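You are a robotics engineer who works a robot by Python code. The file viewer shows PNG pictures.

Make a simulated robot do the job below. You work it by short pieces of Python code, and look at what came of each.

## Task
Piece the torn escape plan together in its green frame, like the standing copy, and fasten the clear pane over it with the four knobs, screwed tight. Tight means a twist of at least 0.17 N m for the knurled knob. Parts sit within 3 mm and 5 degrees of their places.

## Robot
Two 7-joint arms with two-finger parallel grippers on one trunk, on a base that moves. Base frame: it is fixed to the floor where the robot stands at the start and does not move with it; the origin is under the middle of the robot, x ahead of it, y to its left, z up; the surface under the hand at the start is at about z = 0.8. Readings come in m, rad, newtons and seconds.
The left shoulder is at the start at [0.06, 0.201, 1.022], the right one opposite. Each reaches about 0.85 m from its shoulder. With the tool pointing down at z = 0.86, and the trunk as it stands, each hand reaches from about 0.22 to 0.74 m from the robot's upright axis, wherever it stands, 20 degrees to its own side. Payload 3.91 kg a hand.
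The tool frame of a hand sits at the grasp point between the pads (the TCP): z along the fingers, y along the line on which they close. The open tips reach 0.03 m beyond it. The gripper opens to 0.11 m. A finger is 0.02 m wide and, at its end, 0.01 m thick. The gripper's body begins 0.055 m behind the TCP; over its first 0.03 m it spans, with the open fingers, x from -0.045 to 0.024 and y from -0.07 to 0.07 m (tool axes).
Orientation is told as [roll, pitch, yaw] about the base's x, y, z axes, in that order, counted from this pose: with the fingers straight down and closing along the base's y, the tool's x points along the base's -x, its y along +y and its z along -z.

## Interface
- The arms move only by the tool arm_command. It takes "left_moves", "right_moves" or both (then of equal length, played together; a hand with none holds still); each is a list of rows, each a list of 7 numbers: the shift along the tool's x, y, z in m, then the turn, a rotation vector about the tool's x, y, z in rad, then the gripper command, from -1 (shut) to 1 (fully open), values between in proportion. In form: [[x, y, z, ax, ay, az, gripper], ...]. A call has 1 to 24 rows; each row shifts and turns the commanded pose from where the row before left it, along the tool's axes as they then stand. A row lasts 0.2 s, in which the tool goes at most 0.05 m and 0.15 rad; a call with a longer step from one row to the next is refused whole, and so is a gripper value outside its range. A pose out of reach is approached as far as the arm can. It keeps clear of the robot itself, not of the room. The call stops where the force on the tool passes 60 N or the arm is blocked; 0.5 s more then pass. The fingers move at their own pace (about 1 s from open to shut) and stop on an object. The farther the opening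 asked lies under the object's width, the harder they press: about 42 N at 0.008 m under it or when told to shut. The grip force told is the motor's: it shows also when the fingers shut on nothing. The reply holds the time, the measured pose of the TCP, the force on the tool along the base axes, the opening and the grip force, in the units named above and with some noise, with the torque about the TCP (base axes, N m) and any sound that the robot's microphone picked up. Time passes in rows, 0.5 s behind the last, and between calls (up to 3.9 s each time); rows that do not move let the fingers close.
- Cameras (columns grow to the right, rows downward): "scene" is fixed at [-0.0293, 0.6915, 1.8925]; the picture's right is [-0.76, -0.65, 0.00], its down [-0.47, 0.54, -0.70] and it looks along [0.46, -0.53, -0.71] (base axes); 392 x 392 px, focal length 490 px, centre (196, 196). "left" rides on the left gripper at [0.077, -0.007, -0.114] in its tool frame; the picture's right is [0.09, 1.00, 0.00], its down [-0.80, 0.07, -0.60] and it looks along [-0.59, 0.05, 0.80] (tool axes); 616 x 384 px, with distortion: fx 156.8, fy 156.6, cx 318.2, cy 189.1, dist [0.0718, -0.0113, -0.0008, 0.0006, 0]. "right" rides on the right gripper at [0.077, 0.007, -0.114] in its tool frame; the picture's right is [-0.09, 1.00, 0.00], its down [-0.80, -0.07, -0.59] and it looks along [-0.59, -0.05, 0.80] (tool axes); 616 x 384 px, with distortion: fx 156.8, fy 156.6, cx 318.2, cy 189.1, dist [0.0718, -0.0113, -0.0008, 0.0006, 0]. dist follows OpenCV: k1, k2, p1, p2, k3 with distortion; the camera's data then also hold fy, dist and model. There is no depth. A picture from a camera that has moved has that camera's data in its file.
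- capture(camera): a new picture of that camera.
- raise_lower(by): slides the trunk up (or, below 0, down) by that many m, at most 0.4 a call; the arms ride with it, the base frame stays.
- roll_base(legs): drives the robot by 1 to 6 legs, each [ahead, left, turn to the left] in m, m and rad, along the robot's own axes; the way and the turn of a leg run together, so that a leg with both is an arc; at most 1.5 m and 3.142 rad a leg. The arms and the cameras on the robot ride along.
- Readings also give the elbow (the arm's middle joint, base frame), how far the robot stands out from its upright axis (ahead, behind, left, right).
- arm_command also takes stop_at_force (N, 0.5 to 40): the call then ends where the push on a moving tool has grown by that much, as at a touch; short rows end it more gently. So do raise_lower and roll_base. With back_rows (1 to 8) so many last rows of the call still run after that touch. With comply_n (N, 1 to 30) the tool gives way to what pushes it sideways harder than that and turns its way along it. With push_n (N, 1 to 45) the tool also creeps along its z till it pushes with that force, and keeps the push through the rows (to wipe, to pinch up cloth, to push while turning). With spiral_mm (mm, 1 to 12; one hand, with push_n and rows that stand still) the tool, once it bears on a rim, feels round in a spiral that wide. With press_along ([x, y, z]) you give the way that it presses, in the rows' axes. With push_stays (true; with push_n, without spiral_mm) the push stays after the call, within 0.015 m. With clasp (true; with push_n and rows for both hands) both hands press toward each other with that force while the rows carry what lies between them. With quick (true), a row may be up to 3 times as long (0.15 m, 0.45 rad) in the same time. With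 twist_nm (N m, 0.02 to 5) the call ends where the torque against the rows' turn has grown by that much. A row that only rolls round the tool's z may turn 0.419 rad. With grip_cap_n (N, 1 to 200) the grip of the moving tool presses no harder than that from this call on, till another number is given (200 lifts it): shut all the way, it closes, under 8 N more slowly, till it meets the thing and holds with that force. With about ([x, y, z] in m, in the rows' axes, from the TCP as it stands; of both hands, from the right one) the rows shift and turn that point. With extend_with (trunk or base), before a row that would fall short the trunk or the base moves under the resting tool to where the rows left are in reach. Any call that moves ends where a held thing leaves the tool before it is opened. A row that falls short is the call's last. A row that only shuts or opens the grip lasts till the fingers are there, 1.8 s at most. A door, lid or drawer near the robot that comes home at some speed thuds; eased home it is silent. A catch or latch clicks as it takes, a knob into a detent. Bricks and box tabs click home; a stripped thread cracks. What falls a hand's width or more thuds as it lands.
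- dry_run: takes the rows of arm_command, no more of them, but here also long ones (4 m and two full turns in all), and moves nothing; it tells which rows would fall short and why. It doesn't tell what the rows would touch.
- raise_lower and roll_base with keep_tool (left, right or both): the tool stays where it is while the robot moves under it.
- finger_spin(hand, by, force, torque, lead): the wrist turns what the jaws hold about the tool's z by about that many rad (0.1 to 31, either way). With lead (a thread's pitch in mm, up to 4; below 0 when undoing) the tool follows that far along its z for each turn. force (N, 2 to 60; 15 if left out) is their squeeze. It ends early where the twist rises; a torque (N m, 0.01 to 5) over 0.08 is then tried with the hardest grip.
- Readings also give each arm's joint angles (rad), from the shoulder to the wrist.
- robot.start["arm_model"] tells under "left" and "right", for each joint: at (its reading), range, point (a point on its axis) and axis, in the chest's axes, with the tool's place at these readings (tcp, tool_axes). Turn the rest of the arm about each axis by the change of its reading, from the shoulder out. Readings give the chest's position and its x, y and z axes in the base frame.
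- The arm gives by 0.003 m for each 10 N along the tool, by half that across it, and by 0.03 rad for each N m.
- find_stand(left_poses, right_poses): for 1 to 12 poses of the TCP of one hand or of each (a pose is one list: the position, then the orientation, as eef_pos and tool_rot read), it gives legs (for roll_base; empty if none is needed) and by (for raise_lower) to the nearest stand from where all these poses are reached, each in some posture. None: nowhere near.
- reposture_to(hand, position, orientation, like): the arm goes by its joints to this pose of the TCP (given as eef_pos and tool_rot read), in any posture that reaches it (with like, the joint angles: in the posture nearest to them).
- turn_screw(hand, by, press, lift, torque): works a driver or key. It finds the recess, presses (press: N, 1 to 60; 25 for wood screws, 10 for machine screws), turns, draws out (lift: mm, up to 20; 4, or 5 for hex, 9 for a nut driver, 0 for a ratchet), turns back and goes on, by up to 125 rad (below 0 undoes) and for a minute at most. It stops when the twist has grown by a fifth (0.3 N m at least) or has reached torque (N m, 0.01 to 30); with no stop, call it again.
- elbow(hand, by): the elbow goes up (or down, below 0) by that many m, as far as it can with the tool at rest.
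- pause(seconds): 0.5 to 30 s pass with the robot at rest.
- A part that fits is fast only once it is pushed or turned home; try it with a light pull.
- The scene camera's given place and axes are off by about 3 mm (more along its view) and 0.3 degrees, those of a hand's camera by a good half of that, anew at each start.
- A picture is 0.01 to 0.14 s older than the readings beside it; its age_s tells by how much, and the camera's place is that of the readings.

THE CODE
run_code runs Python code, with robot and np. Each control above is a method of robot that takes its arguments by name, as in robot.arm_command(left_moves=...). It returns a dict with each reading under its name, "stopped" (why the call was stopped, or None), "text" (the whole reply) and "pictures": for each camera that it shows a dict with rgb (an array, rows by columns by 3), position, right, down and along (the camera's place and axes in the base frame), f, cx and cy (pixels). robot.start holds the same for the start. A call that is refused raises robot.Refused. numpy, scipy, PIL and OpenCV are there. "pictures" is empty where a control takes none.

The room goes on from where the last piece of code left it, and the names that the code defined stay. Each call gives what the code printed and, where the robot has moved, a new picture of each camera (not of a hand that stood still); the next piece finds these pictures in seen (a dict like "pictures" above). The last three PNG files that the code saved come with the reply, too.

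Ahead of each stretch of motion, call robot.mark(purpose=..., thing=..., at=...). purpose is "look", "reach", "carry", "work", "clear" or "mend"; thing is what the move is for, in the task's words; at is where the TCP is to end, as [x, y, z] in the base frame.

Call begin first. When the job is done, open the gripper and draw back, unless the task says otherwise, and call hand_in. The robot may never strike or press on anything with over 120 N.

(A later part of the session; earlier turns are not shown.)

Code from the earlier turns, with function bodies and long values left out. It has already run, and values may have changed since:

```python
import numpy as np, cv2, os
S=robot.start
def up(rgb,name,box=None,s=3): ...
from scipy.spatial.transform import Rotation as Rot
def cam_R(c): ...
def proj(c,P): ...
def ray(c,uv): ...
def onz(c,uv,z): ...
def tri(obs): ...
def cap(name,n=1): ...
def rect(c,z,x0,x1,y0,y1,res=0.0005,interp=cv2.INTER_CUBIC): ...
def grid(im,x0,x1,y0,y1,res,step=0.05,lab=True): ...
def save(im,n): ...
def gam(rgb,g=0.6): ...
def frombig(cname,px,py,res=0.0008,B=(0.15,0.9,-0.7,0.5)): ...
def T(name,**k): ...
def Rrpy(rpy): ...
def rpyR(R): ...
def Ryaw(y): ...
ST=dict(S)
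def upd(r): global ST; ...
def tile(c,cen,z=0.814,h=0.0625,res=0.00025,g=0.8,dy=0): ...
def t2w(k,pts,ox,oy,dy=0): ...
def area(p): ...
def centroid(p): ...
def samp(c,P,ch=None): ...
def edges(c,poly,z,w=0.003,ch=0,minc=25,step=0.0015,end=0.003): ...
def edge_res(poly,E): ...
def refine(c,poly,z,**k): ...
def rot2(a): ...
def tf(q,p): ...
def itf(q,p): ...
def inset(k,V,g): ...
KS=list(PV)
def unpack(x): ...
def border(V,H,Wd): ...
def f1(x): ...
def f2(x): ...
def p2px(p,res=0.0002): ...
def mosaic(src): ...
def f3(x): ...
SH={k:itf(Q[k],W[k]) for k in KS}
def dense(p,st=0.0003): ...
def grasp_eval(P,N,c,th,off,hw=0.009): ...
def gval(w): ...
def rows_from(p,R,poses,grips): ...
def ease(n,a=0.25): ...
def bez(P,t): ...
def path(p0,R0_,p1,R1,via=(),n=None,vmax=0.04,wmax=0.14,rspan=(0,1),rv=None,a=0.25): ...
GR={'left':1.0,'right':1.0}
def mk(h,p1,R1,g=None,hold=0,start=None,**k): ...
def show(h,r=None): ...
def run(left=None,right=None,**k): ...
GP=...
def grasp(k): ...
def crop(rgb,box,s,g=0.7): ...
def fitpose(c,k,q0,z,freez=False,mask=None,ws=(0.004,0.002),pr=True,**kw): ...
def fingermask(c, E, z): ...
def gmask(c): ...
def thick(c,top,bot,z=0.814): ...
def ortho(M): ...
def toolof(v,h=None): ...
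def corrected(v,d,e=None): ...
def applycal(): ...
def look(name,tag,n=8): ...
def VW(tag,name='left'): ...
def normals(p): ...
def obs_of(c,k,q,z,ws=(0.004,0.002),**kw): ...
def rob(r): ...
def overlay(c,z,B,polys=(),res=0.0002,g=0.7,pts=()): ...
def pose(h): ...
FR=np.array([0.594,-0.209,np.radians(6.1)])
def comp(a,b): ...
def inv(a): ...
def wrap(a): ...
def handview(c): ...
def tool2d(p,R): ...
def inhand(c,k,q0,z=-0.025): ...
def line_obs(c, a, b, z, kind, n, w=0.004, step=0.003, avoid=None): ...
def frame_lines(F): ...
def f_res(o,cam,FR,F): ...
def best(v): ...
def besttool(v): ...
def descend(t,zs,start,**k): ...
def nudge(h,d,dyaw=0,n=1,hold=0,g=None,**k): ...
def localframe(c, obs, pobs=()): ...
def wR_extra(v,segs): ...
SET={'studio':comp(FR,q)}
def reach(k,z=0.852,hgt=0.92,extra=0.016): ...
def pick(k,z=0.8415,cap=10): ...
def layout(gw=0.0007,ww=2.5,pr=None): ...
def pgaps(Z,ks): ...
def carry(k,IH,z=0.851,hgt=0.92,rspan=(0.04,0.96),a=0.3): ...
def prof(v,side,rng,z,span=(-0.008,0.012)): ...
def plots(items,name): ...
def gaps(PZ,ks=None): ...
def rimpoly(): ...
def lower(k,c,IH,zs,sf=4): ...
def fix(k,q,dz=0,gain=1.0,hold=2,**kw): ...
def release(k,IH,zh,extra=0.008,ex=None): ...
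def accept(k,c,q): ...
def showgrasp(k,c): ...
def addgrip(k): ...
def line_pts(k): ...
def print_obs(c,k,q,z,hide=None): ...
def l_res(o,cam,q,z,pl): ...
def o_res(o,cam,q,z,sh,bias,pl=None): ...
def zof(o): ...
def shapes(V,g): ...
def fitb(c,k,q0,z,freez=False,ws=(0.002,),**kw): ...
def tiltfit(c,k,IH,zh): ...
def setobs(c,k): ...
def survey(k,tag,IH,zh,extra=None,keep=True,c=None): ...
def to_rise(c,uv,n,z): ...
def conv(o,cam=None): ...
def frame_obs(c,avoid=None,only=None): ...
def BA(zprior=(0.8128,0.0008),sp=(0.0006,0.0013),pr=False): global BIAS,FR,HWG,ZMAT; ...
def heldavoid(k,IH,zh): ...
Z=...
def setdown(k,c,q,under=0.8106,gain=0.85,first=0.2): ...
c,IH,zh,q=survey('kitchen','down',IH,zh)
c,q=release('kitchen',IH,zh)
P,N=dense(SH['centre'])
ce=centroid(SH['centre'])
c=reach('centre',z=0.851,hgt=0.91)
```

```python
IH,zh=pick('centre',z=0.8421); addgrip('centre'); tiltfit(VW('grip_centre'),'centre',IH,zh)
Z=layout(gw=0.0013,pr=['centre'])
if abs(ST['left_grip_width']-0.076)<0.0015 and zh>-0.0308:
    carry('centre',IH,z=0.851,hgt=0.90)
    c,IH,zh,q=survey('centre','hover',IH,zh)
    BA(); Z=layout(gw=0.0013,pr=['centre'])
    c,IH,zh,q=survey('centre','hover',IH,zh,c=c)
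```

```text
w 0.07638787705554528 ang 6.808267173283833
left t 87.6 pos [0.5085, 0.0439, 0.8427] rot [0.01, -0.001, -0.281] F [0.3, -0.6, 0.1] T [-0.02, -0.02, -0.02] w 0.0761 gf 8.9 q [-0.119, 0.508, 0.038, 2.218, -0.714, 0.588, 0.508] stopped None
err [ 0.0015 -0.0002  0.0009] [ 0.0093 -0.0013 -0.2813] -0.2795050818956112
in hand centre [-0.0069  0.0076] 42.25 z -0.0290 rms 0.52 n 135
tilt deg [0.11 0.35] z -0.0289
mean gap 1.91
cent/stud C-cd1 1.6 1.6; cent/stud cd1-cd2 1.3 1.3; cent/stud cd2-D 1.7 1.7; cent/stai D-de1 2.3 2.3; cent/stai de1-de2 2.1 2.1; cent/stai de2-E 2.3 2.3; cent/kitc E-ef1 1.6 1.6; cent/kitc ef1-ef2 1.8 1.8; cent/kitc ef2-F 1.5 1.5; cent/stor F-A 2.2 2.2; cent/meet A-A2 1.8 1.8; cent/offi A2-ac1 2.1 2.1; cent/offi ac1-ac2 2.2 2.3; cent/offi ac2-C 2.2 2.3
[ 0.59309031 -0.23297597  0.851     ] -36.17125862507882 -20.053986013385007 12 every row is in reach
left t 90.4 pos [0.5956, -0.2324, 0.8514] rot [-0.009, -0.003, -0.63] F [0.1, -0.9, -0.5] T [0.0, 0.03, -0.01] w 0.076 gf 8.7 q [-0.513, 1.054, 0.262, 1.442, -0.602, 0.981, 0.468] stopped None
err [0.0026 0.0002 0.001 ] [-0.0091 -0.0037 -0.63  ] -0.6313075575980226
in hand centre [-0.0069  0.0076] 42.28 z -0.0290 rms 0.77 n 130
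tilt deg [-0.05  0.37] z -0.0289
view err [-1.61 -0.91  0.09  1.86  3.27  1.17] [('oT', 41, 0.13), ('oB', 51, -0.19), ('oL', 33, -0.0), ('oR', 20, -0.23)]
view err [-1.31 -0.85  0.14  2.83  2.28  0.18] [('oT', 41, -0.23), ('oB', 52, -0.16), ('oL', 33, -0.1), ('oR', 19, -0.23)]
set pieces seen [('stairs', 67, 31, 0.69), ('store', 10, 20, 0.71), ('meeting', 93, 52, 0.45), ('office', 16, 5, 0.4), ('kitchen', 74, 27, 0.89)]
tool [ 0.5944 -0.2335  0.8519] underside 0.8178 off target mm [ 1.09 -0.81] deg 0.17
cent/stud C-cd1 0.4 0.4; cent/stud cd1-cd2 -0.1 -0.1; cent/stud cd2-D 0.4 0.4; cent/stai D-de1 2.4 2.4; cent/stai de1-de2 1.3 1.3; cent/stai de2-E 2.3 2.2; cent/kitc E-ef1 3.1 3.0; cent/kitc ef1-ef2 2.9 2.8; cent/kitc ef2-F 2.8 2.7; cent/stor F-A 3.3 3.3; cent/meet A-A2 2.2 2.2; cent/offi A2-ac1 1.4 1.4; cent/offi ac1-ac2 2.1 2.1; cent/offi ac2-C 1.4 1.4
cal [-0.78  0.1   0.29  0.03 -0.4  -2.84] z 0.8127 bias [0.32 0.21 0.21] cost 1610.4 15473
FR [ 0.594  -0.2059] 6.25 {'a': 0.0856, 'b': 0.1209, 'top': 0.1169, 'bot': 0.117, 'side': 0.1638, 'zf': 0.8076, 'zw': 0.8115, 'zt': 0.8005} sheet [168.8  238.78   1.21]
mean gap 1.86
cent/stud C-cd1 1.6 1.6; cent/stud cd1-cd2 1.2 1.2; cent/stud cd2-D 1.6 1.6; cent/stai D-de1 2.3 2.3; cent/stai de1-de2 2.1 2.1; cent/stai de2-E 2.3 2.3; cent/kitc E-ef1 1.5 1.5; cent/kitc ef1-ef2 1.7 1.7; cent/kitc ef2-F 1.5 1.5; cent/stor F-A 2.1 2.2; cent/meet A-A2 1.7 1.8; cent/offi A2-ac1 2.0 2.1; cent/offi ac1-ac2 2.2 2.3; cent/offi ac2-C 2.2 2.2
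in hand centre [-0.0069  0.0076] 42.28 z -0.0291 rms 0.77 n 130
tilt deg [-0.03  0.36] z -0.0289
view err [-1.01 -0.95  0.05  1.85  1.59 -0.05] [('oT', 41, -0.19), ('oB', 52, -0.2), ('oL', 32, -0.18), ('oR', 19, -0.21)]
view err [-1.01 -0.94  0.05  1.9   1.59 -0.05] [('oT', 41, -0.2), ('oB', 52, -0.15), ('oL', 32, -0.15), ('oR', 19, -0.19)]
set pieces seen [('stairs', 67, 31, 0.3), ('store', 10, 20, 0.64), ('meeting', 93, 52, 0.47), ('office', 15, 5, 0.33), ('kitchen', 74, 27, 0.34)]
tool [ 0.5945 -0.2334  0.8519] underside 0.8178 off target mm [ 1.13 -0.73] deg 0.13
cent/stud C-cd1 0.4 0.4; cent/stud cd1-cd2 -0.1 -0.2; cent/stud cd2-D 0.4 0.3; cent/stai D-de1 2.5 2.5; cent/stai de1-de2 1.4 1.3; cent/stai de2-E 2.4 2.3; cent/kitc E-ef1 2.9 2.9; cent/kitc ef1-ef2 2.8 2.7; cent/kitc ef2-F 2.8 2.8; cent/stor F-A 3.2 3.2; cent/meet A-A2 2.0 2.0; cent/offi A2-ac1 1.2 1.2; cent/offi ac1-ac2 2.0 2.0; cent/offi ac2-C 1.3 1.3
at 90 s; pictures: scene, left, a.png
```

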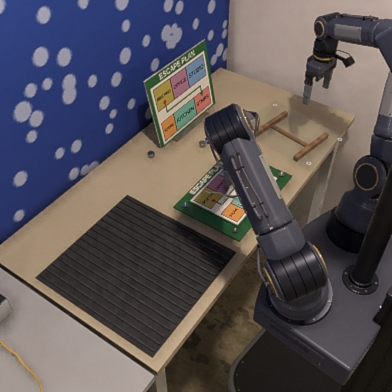

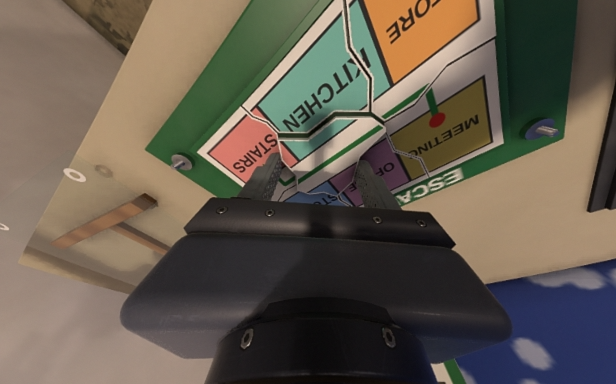

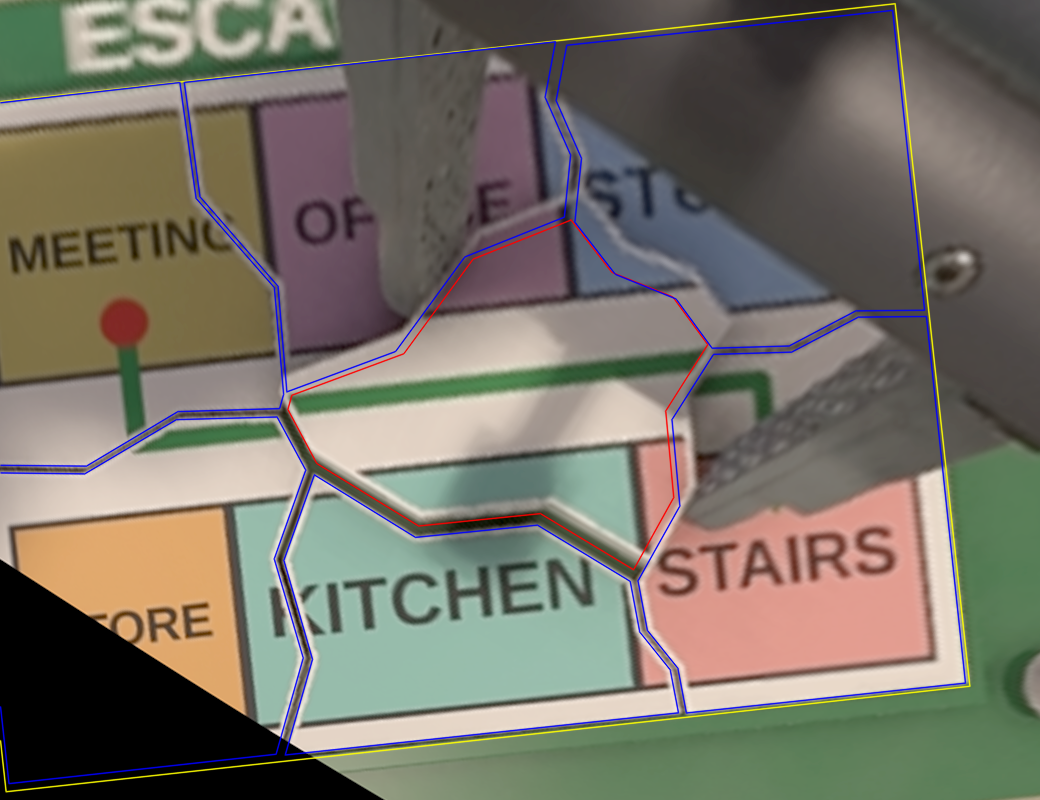

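```python
setdown('centre',c,q,under=0.8122,gain=0.85,first=0.35)
c,IH,zh,q=survey('centre','down',IH,zh)
```

```text
move [-1.04  0.51] -5.6 0.0
left t 91.5 pos [0.5933, -0.2333, 0.8461] rot [-0.009, -0.003, -0.63] F [0.3, 0.1, -0.4] T [-0.01, 0.01, 0.01] w 0.076 gf 9.1 q [-0.513, 1.063, 0.257, 1.45, -0.607, 0.965, 0.475] stopped None
mean force [0.01, 0.4, -0.17]
in hand centre [-0.0068  0.0077] 42.38 z -0.0292 rms 0.81 n 128
tilt deg [0.19 0.18] z -0.0292
view err [ 0.24 -0.66 -0.19 -1.12  2.1   1.04] [('oT', 41, -0.21), ('oB', 52, -0.17), ('oL', 32, -0.19), ('oR', 17, -0.12)]
view err [ 0.21 -0.67 -0.18 -1.13  2.26  1.14] [('oT', 41, -0.18), ('oB', 52, -0.21), ('oL', 33, -0.18), ('oR', 17, -0.15)]
set pieces seen [('stairs', 66, 30, 0.34), ('store', 10, 20, 0.7), ('meeting', 93, 52, 0.43), ('office', 15, 7, 0.34), ('kitchen', 59, 27, 0.35)]
tool [ 0.5929 -0.2332  0.8458] underside 0.8116 off target mm [-0.32 -0.43] deg 0.24
cent/stud C-cd1 1.5 1.4; cent/stud cd1-cd2 1.3 1.2; cent/stud cd2-D 1.3 1.3; cent/stai D-de1 1.9 1.9; cent/stai de1-de2 1.6 1.6; cent/stai de2-E 1.7 1.7; cent/kitc E-ef1 1.7 1.6; cent/kitc ef1-ef2 1.3 1.2; cent/kitc ef2-F 1.5 1.4; cent/stor F-A 2.4 2.4; cent/meet A-A2 2.3 2.3; cent/offi A2-ac1 2.7 2.6; cent/offi ac1-ac2 2.7 2.7; cent/offi ac2-C 2.6 2.5
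at 92 s; pictures: scene, left, a.png
```

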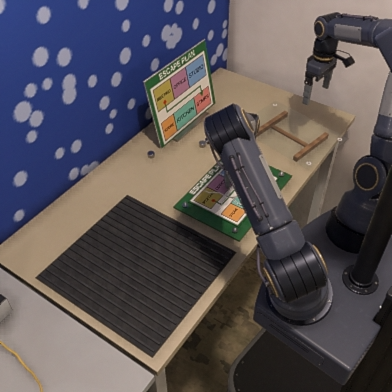

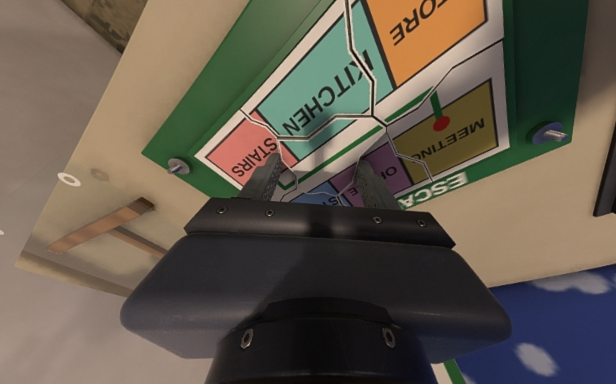

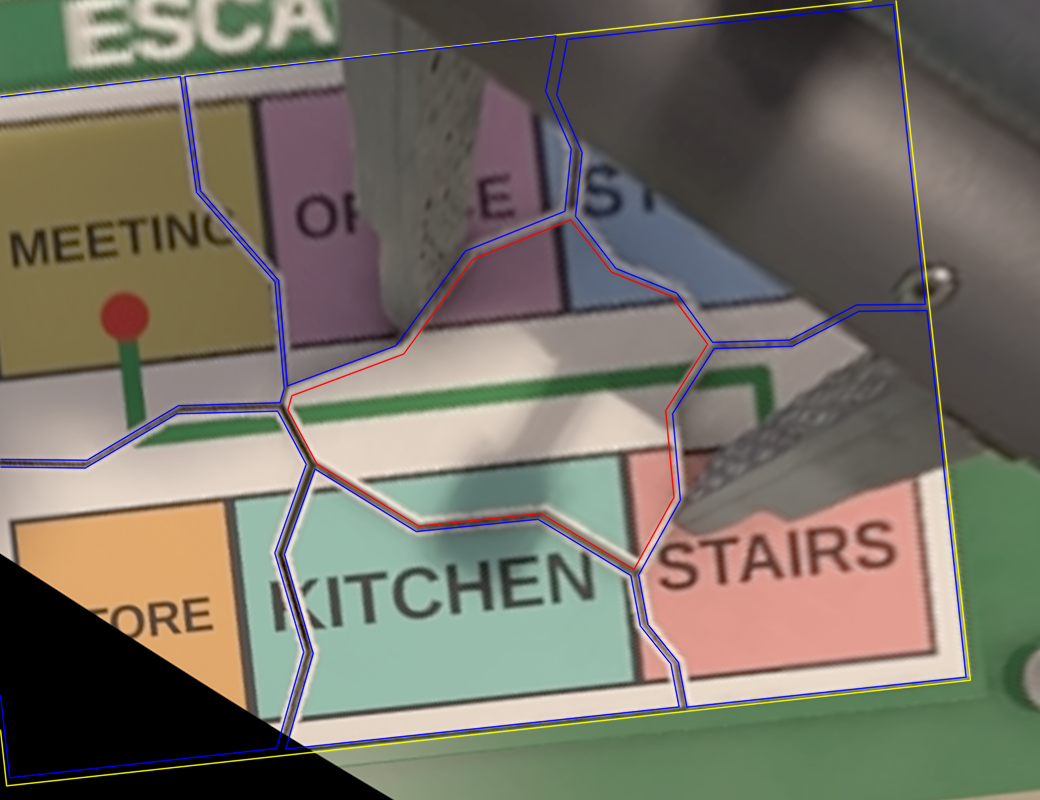

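```python
c,q=release('centre',IH,zh,extra=0.007); os.remove('b.png'); accept('centre',c,q)
for k in KS:
    qq=comp(inv(FR),SET[k]); ce=centroid(SH[k]); print(k,((tf(qq,ce)-ce)*1000).round(1),np.degrees(wrap(qq[2])).round(2))
cr=look('right','park2',24); cs=look('scene','after_pieces',24)
B=(0.40,0.84,-0.74,-0.38)
save(np.hstack([grid(gam(rect(v,0.82,*B,res=0.0005),1.0).astype(np.uint8),*B,0.0005) for v in(cr,cs)]),'b.png')
save(np.hstack([grid(gam(rect(best(VW(t)),0.82,*B,res=0.0005),1.0).astype(np.uint8),*B,0.0005) for t in('hover_stairs','hover_centre')]),'c.png')
```

```text
left t 92.3 pos [0.5937, -0.2335, 0.8463] rot [-0.009, -0.002, -0.63] F [0.1, 0.6, 0.6] T [0.02, 0.0, -0.01] w 0.0829 gf 0.0 q [-0.513, 1.065, 0.257, 1.447, -0.606, 0.969, 0.473] stopped None
in hand centre [-0.007   0.0078] 42.04 z -0.0335 rms 0.54 n 138
tilt deg [0.56 0.3 ] z -0.0335
view err [ 0.16 -0.55 -0.23 -0.98  2.23  1.05] [('oT', 39, -0.21), ('oB', 52, -0.16), ('oL', 32, -0.14), ('oR', 17, -0.17)]
view err [ 0.16 -0.56 -0.22 -1.01  2.25  1.05] [('oT', 39, -0.21), ('oB', 52, -0.2), ('oL', 32, -0.16), ('oR', 17, -0.21)]
set pieces seen [('stairs', 64, 29, 0.31), ('store', 10, 20, 0.73), ('meeting', 93, 52, 0.42), ('office', 13, 8, 0.35), ('kitchen', 59, 27, 0.34)]
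tool [ 0.5932 -0.2334  0.846 ] underside 0.8075 off target mm [-0.08 -0.35] deg -0.10
cent/stud C-cd1 1.3 1.3; cent/stud cd1-cd2 1.1 1.2; cent/stud cd2-D 1.3 1.3; cent/stai D-de1 1.9 2.0; cent/stai de1-de2 1.8 1.8; cent/stai de2-E 2.0 2.0; cent/kitc E-ef1 1.6 1.6; cent/kitc ef1-ef2 1.6 1.6; cent/kitc ef2-F 1.7 1.7; cent/stor F-A 2.5 2.5; cent/meet A-A2 2.1 2.1; cent/offi A2-ac1 2.1 2.2; cent/offi ac1-ac2 2.5 2.6; cent/offi ac2-C 2.4 2.4
top z 0.8125135948985839
studio [-0.1 -0.9] -0.15
stairs [-0.4 -0.9] -0.15
centre [ 0.3 -0.5] -0.23
meeting [1.2 0.2] 0.19
store [0.5 0.9] 0.03
office [1.2 0.4] 0.0
kitchen [-0.  -0.2] -0.13
at 92 s; pictures: scene, left, a.png, b.png, c.png
```

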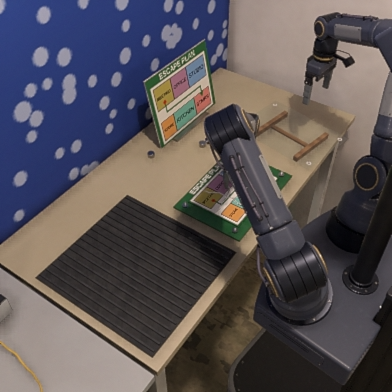

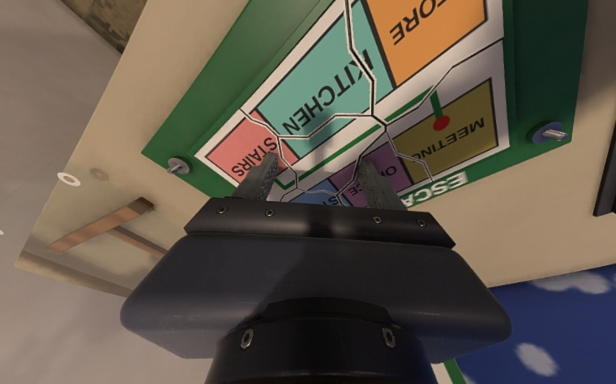

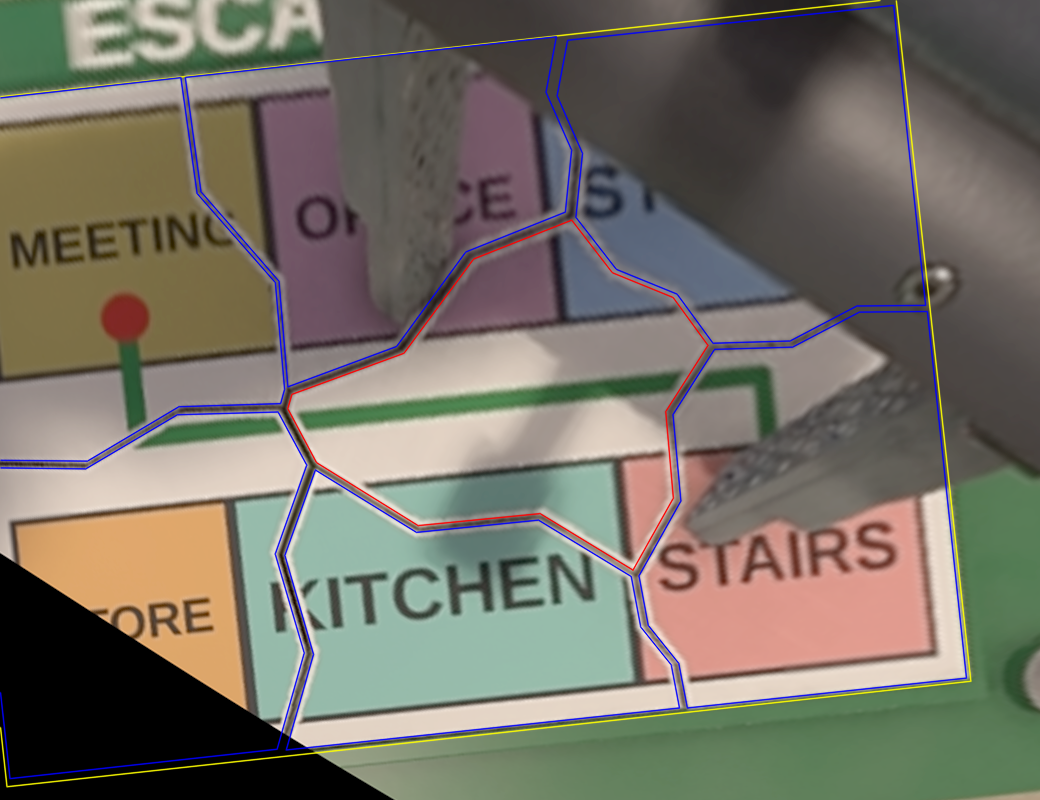

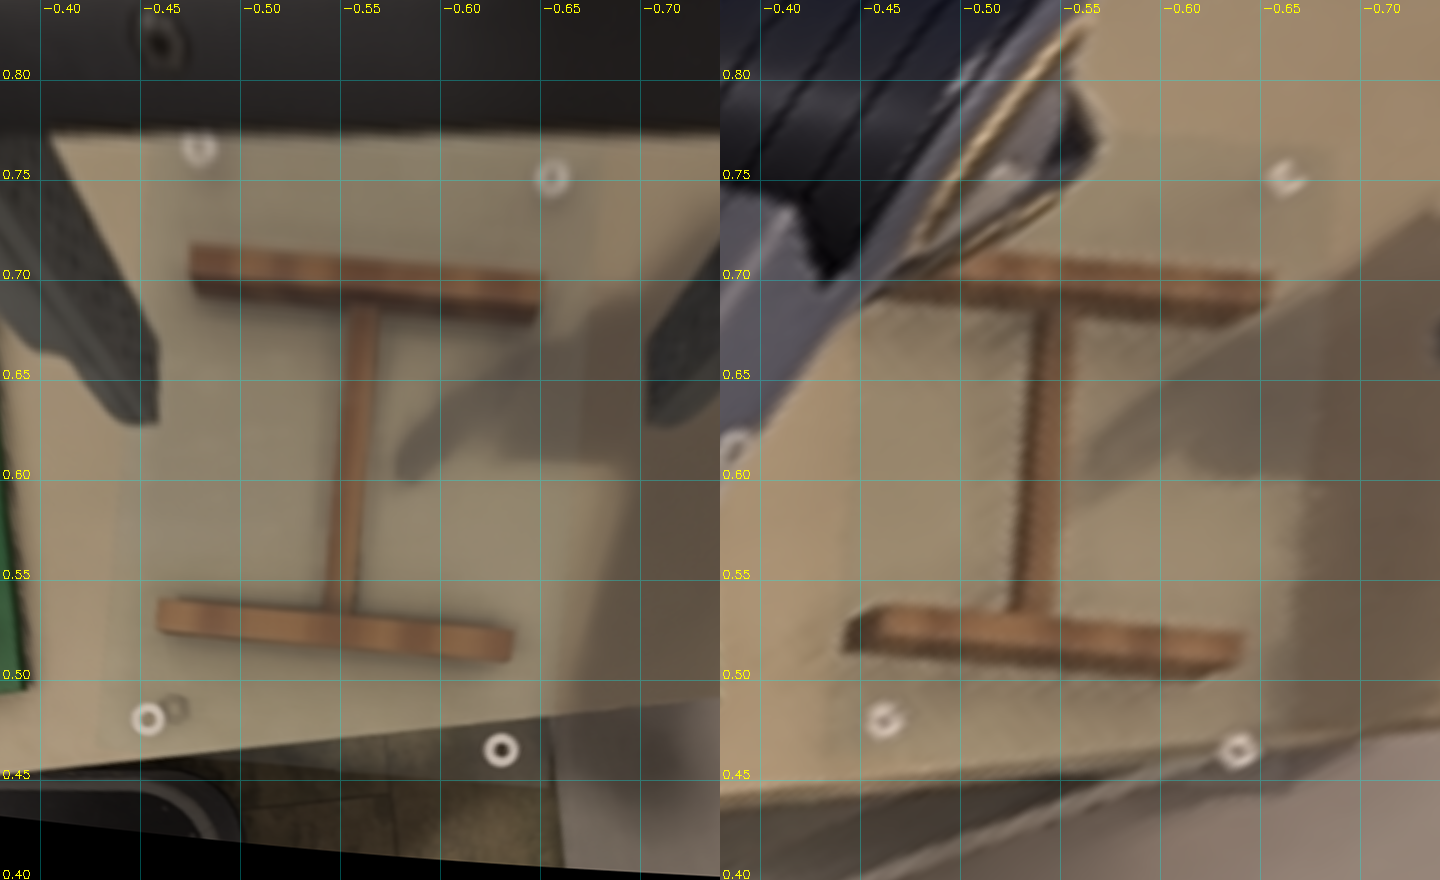

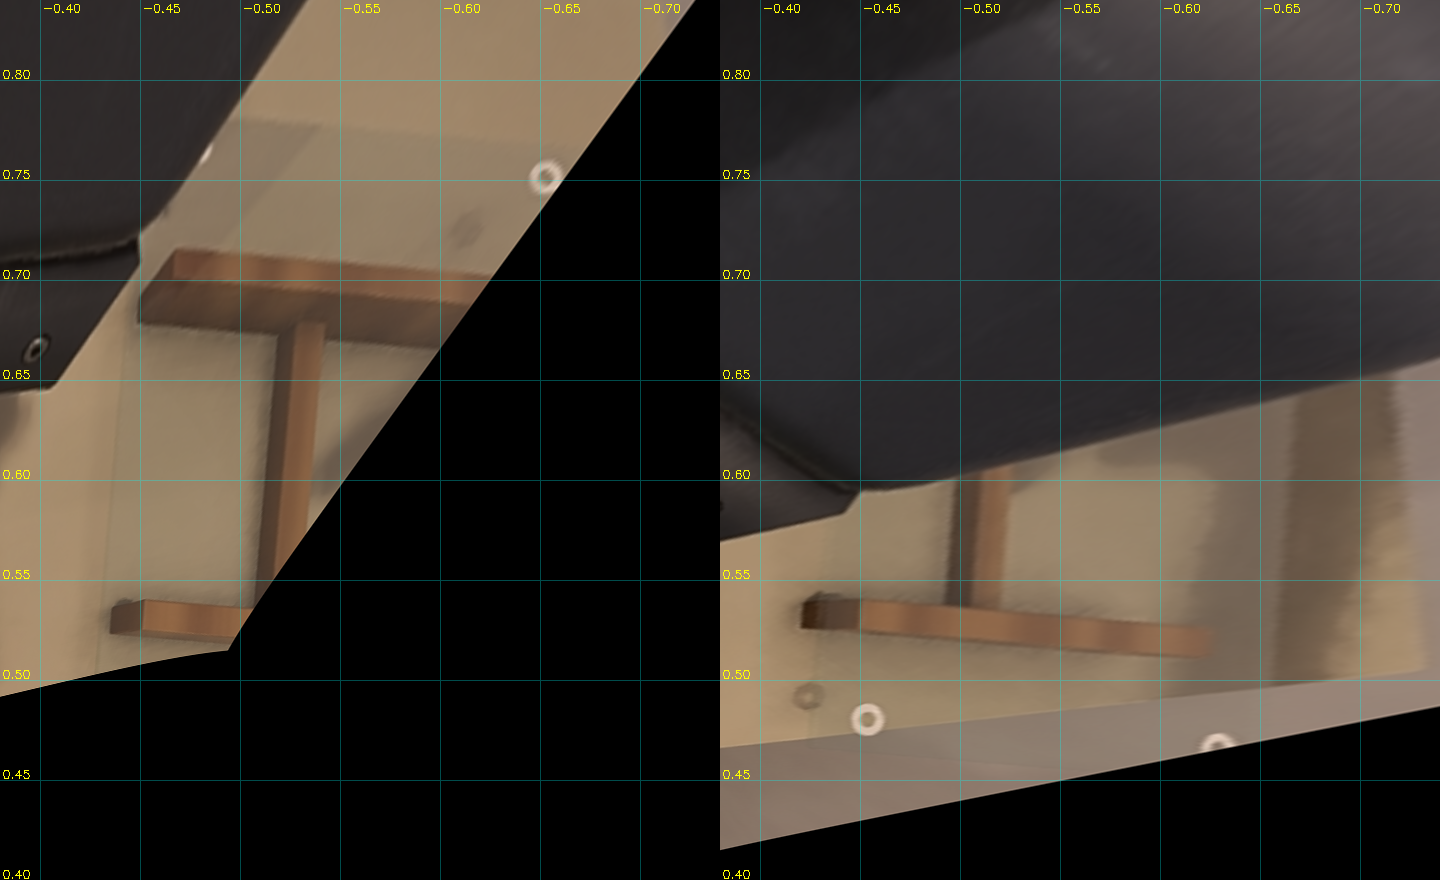

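```python
STUD={'NL':(-0.0884,0.1436),'NR':(-0.0884,-0.1436),'FL':(0.0884,0.1436),'FR':(0.0884,-0.1436)}
def circ(c,r,z,n=48): a=np.linspace(0,2*np.pi,n,endpoint=False); return np.c_[c[0]+r*np.cos(a),c[1]+r*np.sin(a),np.full(n,z)]
def zoom(v,P,half=22,s=11,curves=(),g=0.7):
    u=proj(v,P); x0,y0=int(u[0])-half,int(u[1])-half; im=np.ascontiguousarray(crop(v['rgb'],(x0,y0,x0+2*half,y0+2*half),s,g))
    for cv_,col in curves: cv2.polylines(im,[(((proj(v,cv_)-[x0,y0]+0.5)*s-0.5)*8).round().astype(np.int32)],True,col,1,cv2.LINE_AA,3)
    return im
ims=[]
for t,sn in(('down_stairs','NR'),('grip_store','FL'),('grip_meeting','FL'),('rel_centre','FL'),('rel_centre','NR'),('grip_office','FL')):
    v=best(VW(t)); p=tf(FR,np.array(STUD[sn])); ims.append(zoom(v,np.r_[p,0.818],half=27,s=9,curves=[(circ(p,0.009,0.8135),(255,0,0)),(circ(p,0.0025,0.8135),(0,255,255)),(circ(p,0.0025,0.827),(255,255,0))]))
save(np.vstack([np.hstack(ims[:3]),np.hstack(ims[3:])]),'a.png')
PANE=np.array([0.6158,-0.5544,np.radians(-5.0)])
def pane_img(v,z,res=0.0005,q=None):
    X,Y=np.meshgrid(np.arange(0.19,-0.19,-res),np.arange(0.14,-0.14,-res),indexing='ij'); w=tf(PANE if q is None else q,np.stack([X,Y],-1))
    uv=proj(v,np.dstack([w,X*0+z])).astype(np.float32); return cv2.remap(np.asarray(v['rgb'],np.float32),uv[...,0],uv[...,1],cv2.INTER_CUBIC)
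def tint(im,lo=0.08,hi=0.22):
    t=np.log((im[...,0]+1).clip(1)/(im[...,1]+1).clip(1)); return np.repeat((np.clip((t-lo)/(hi-lo),0,1)*255)[...,None],3,2)
save(np.hstack([grid(tint(pane_img(v,0.8195),lo,hi).astype(np.uint8),-0.19,0.19,-0.14,0.14,0.0005,0.04) for v,lo,hi in((cr,0.04,0.17),(best(VW('down_stairs')),0.09,0.22),(best(VW('base1')),0.09,0.22))]),'b.png')
v=best(VW('rel_centre')); v2=best(VW('down_stairs'))
save(np.hstack([zoom(v,np.array([0.4805,-0.4537,0.8195]),20,12),zoom(v2,np.array([0.53,-0.435,0.8195]),30,8,g=1),zoom(cr,np.array([0.465,-0.63,0.8195]),20,12)]),'c.png')
```

```text
at 92 s; pictures: a.png, b.png, c.png
```

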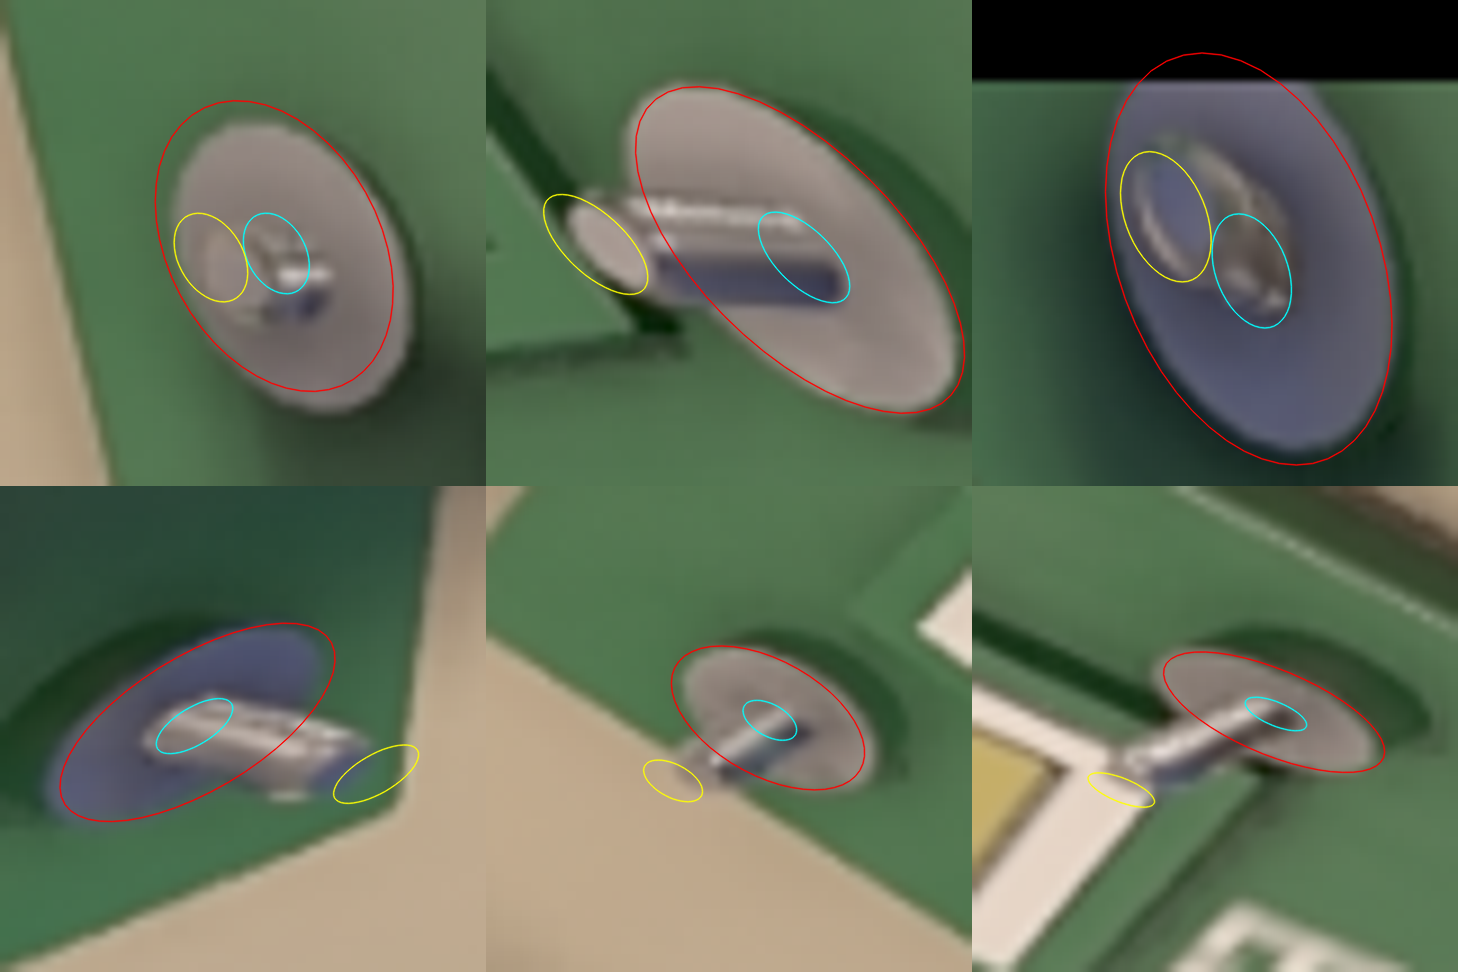

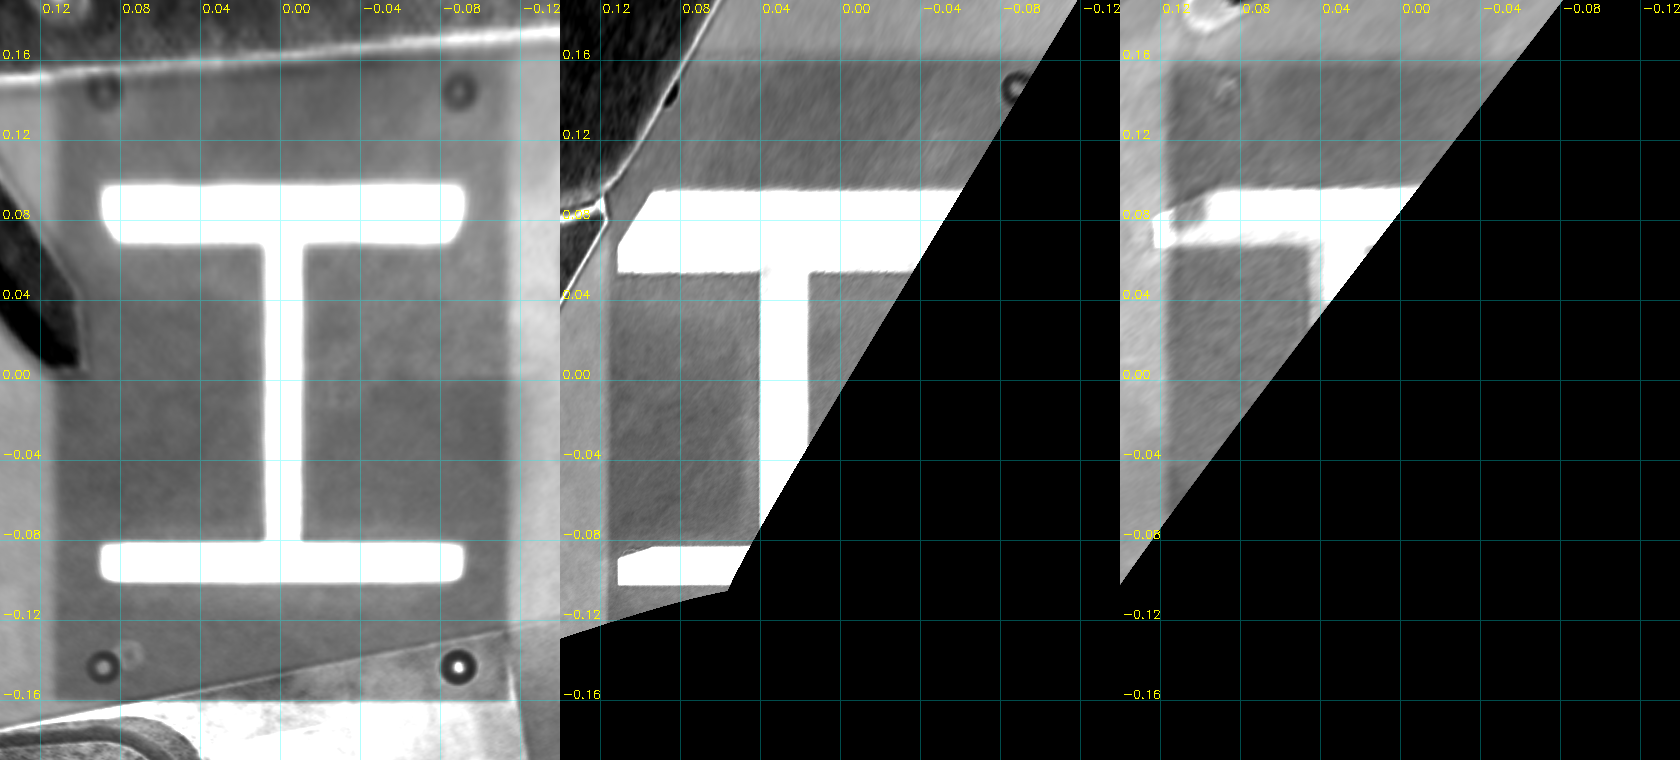

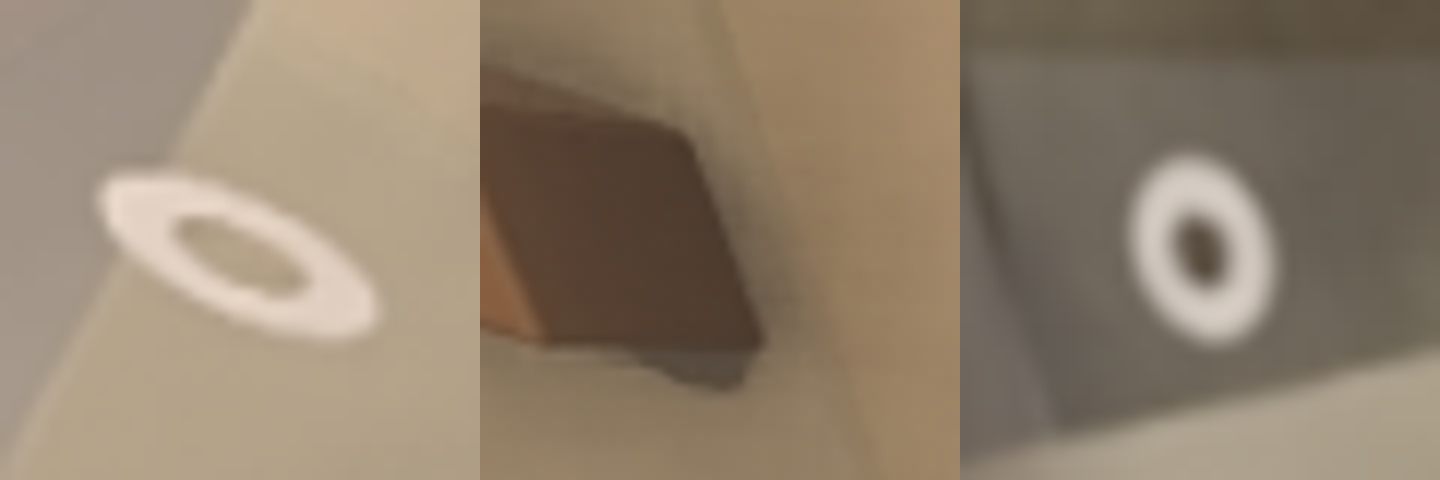

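```python
AM=S['arm_model']
def fk(h,q):
    m=AM[h]; R=np.eye(3); t=np.zeros(3); pts=[]
    for j in range(7):
        a=np.array(m['axis'][j]); p=np.array(m['point'][j]); pts.append(R@p+t)
        Rj=Rot.from_rotvec(a/np.linalg.norm(a)*(q[j]-m['at'][j])).as_matrix(); t=t+R@(p-Rj@p); R=R@Rj
    return R@np.array(m['tcp'])+t,R@np.array(m['tool_axes']).T,np.array(pts)
ch=np.array(ST['chest position']); print(ch,fk('left',ST['left_joint angles'])[0]+ch,ST['left_eef_pos'])
im=np.ascontiguousarray(crop(cs['rgb'],(200,130,392,392),5,0.55))
for z,col in((0.75,(255,0,0)),(0.80,(0,255,0)),(0.85,(0,255,255))):
    P=np.array([[0.13,0.22,z],[0.13,-0.22,z],[-0.1,-0.22,z],[-0.1,0.22,z]])+[ch[0],ch[1],0]
    cv2.polylines(im,[((proj(cs,P)-[200,130])*5).astype(np.int32)],True,col,1)
save(im,'a.png')
save(np.vstack([crop(VW('rel_store')['rgb'],(350,0,616,200),3,0.5),crop(VW('rel_kitchen')['rgb'],(0,0,266,260),3,0.5)]),'b.png')
save(np.vstack([crop(VW('base1','right')['rgb'],(200,0,500,80),4,0.5),crop(cr['rgb'],(300,0,600,80),4,0.5),crop(VW('low_centre')['rgb'],(100,0,400,100),4,0.5)]),'c.png')
```

```text
[ 0.1602 -0.1207  1.0229] [ 0.59312288 -0.23156161  0.84745501] [0.5937, -0.2335, 0.8463]
at 92 s; pictures: a.png, b.png, c.png
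```

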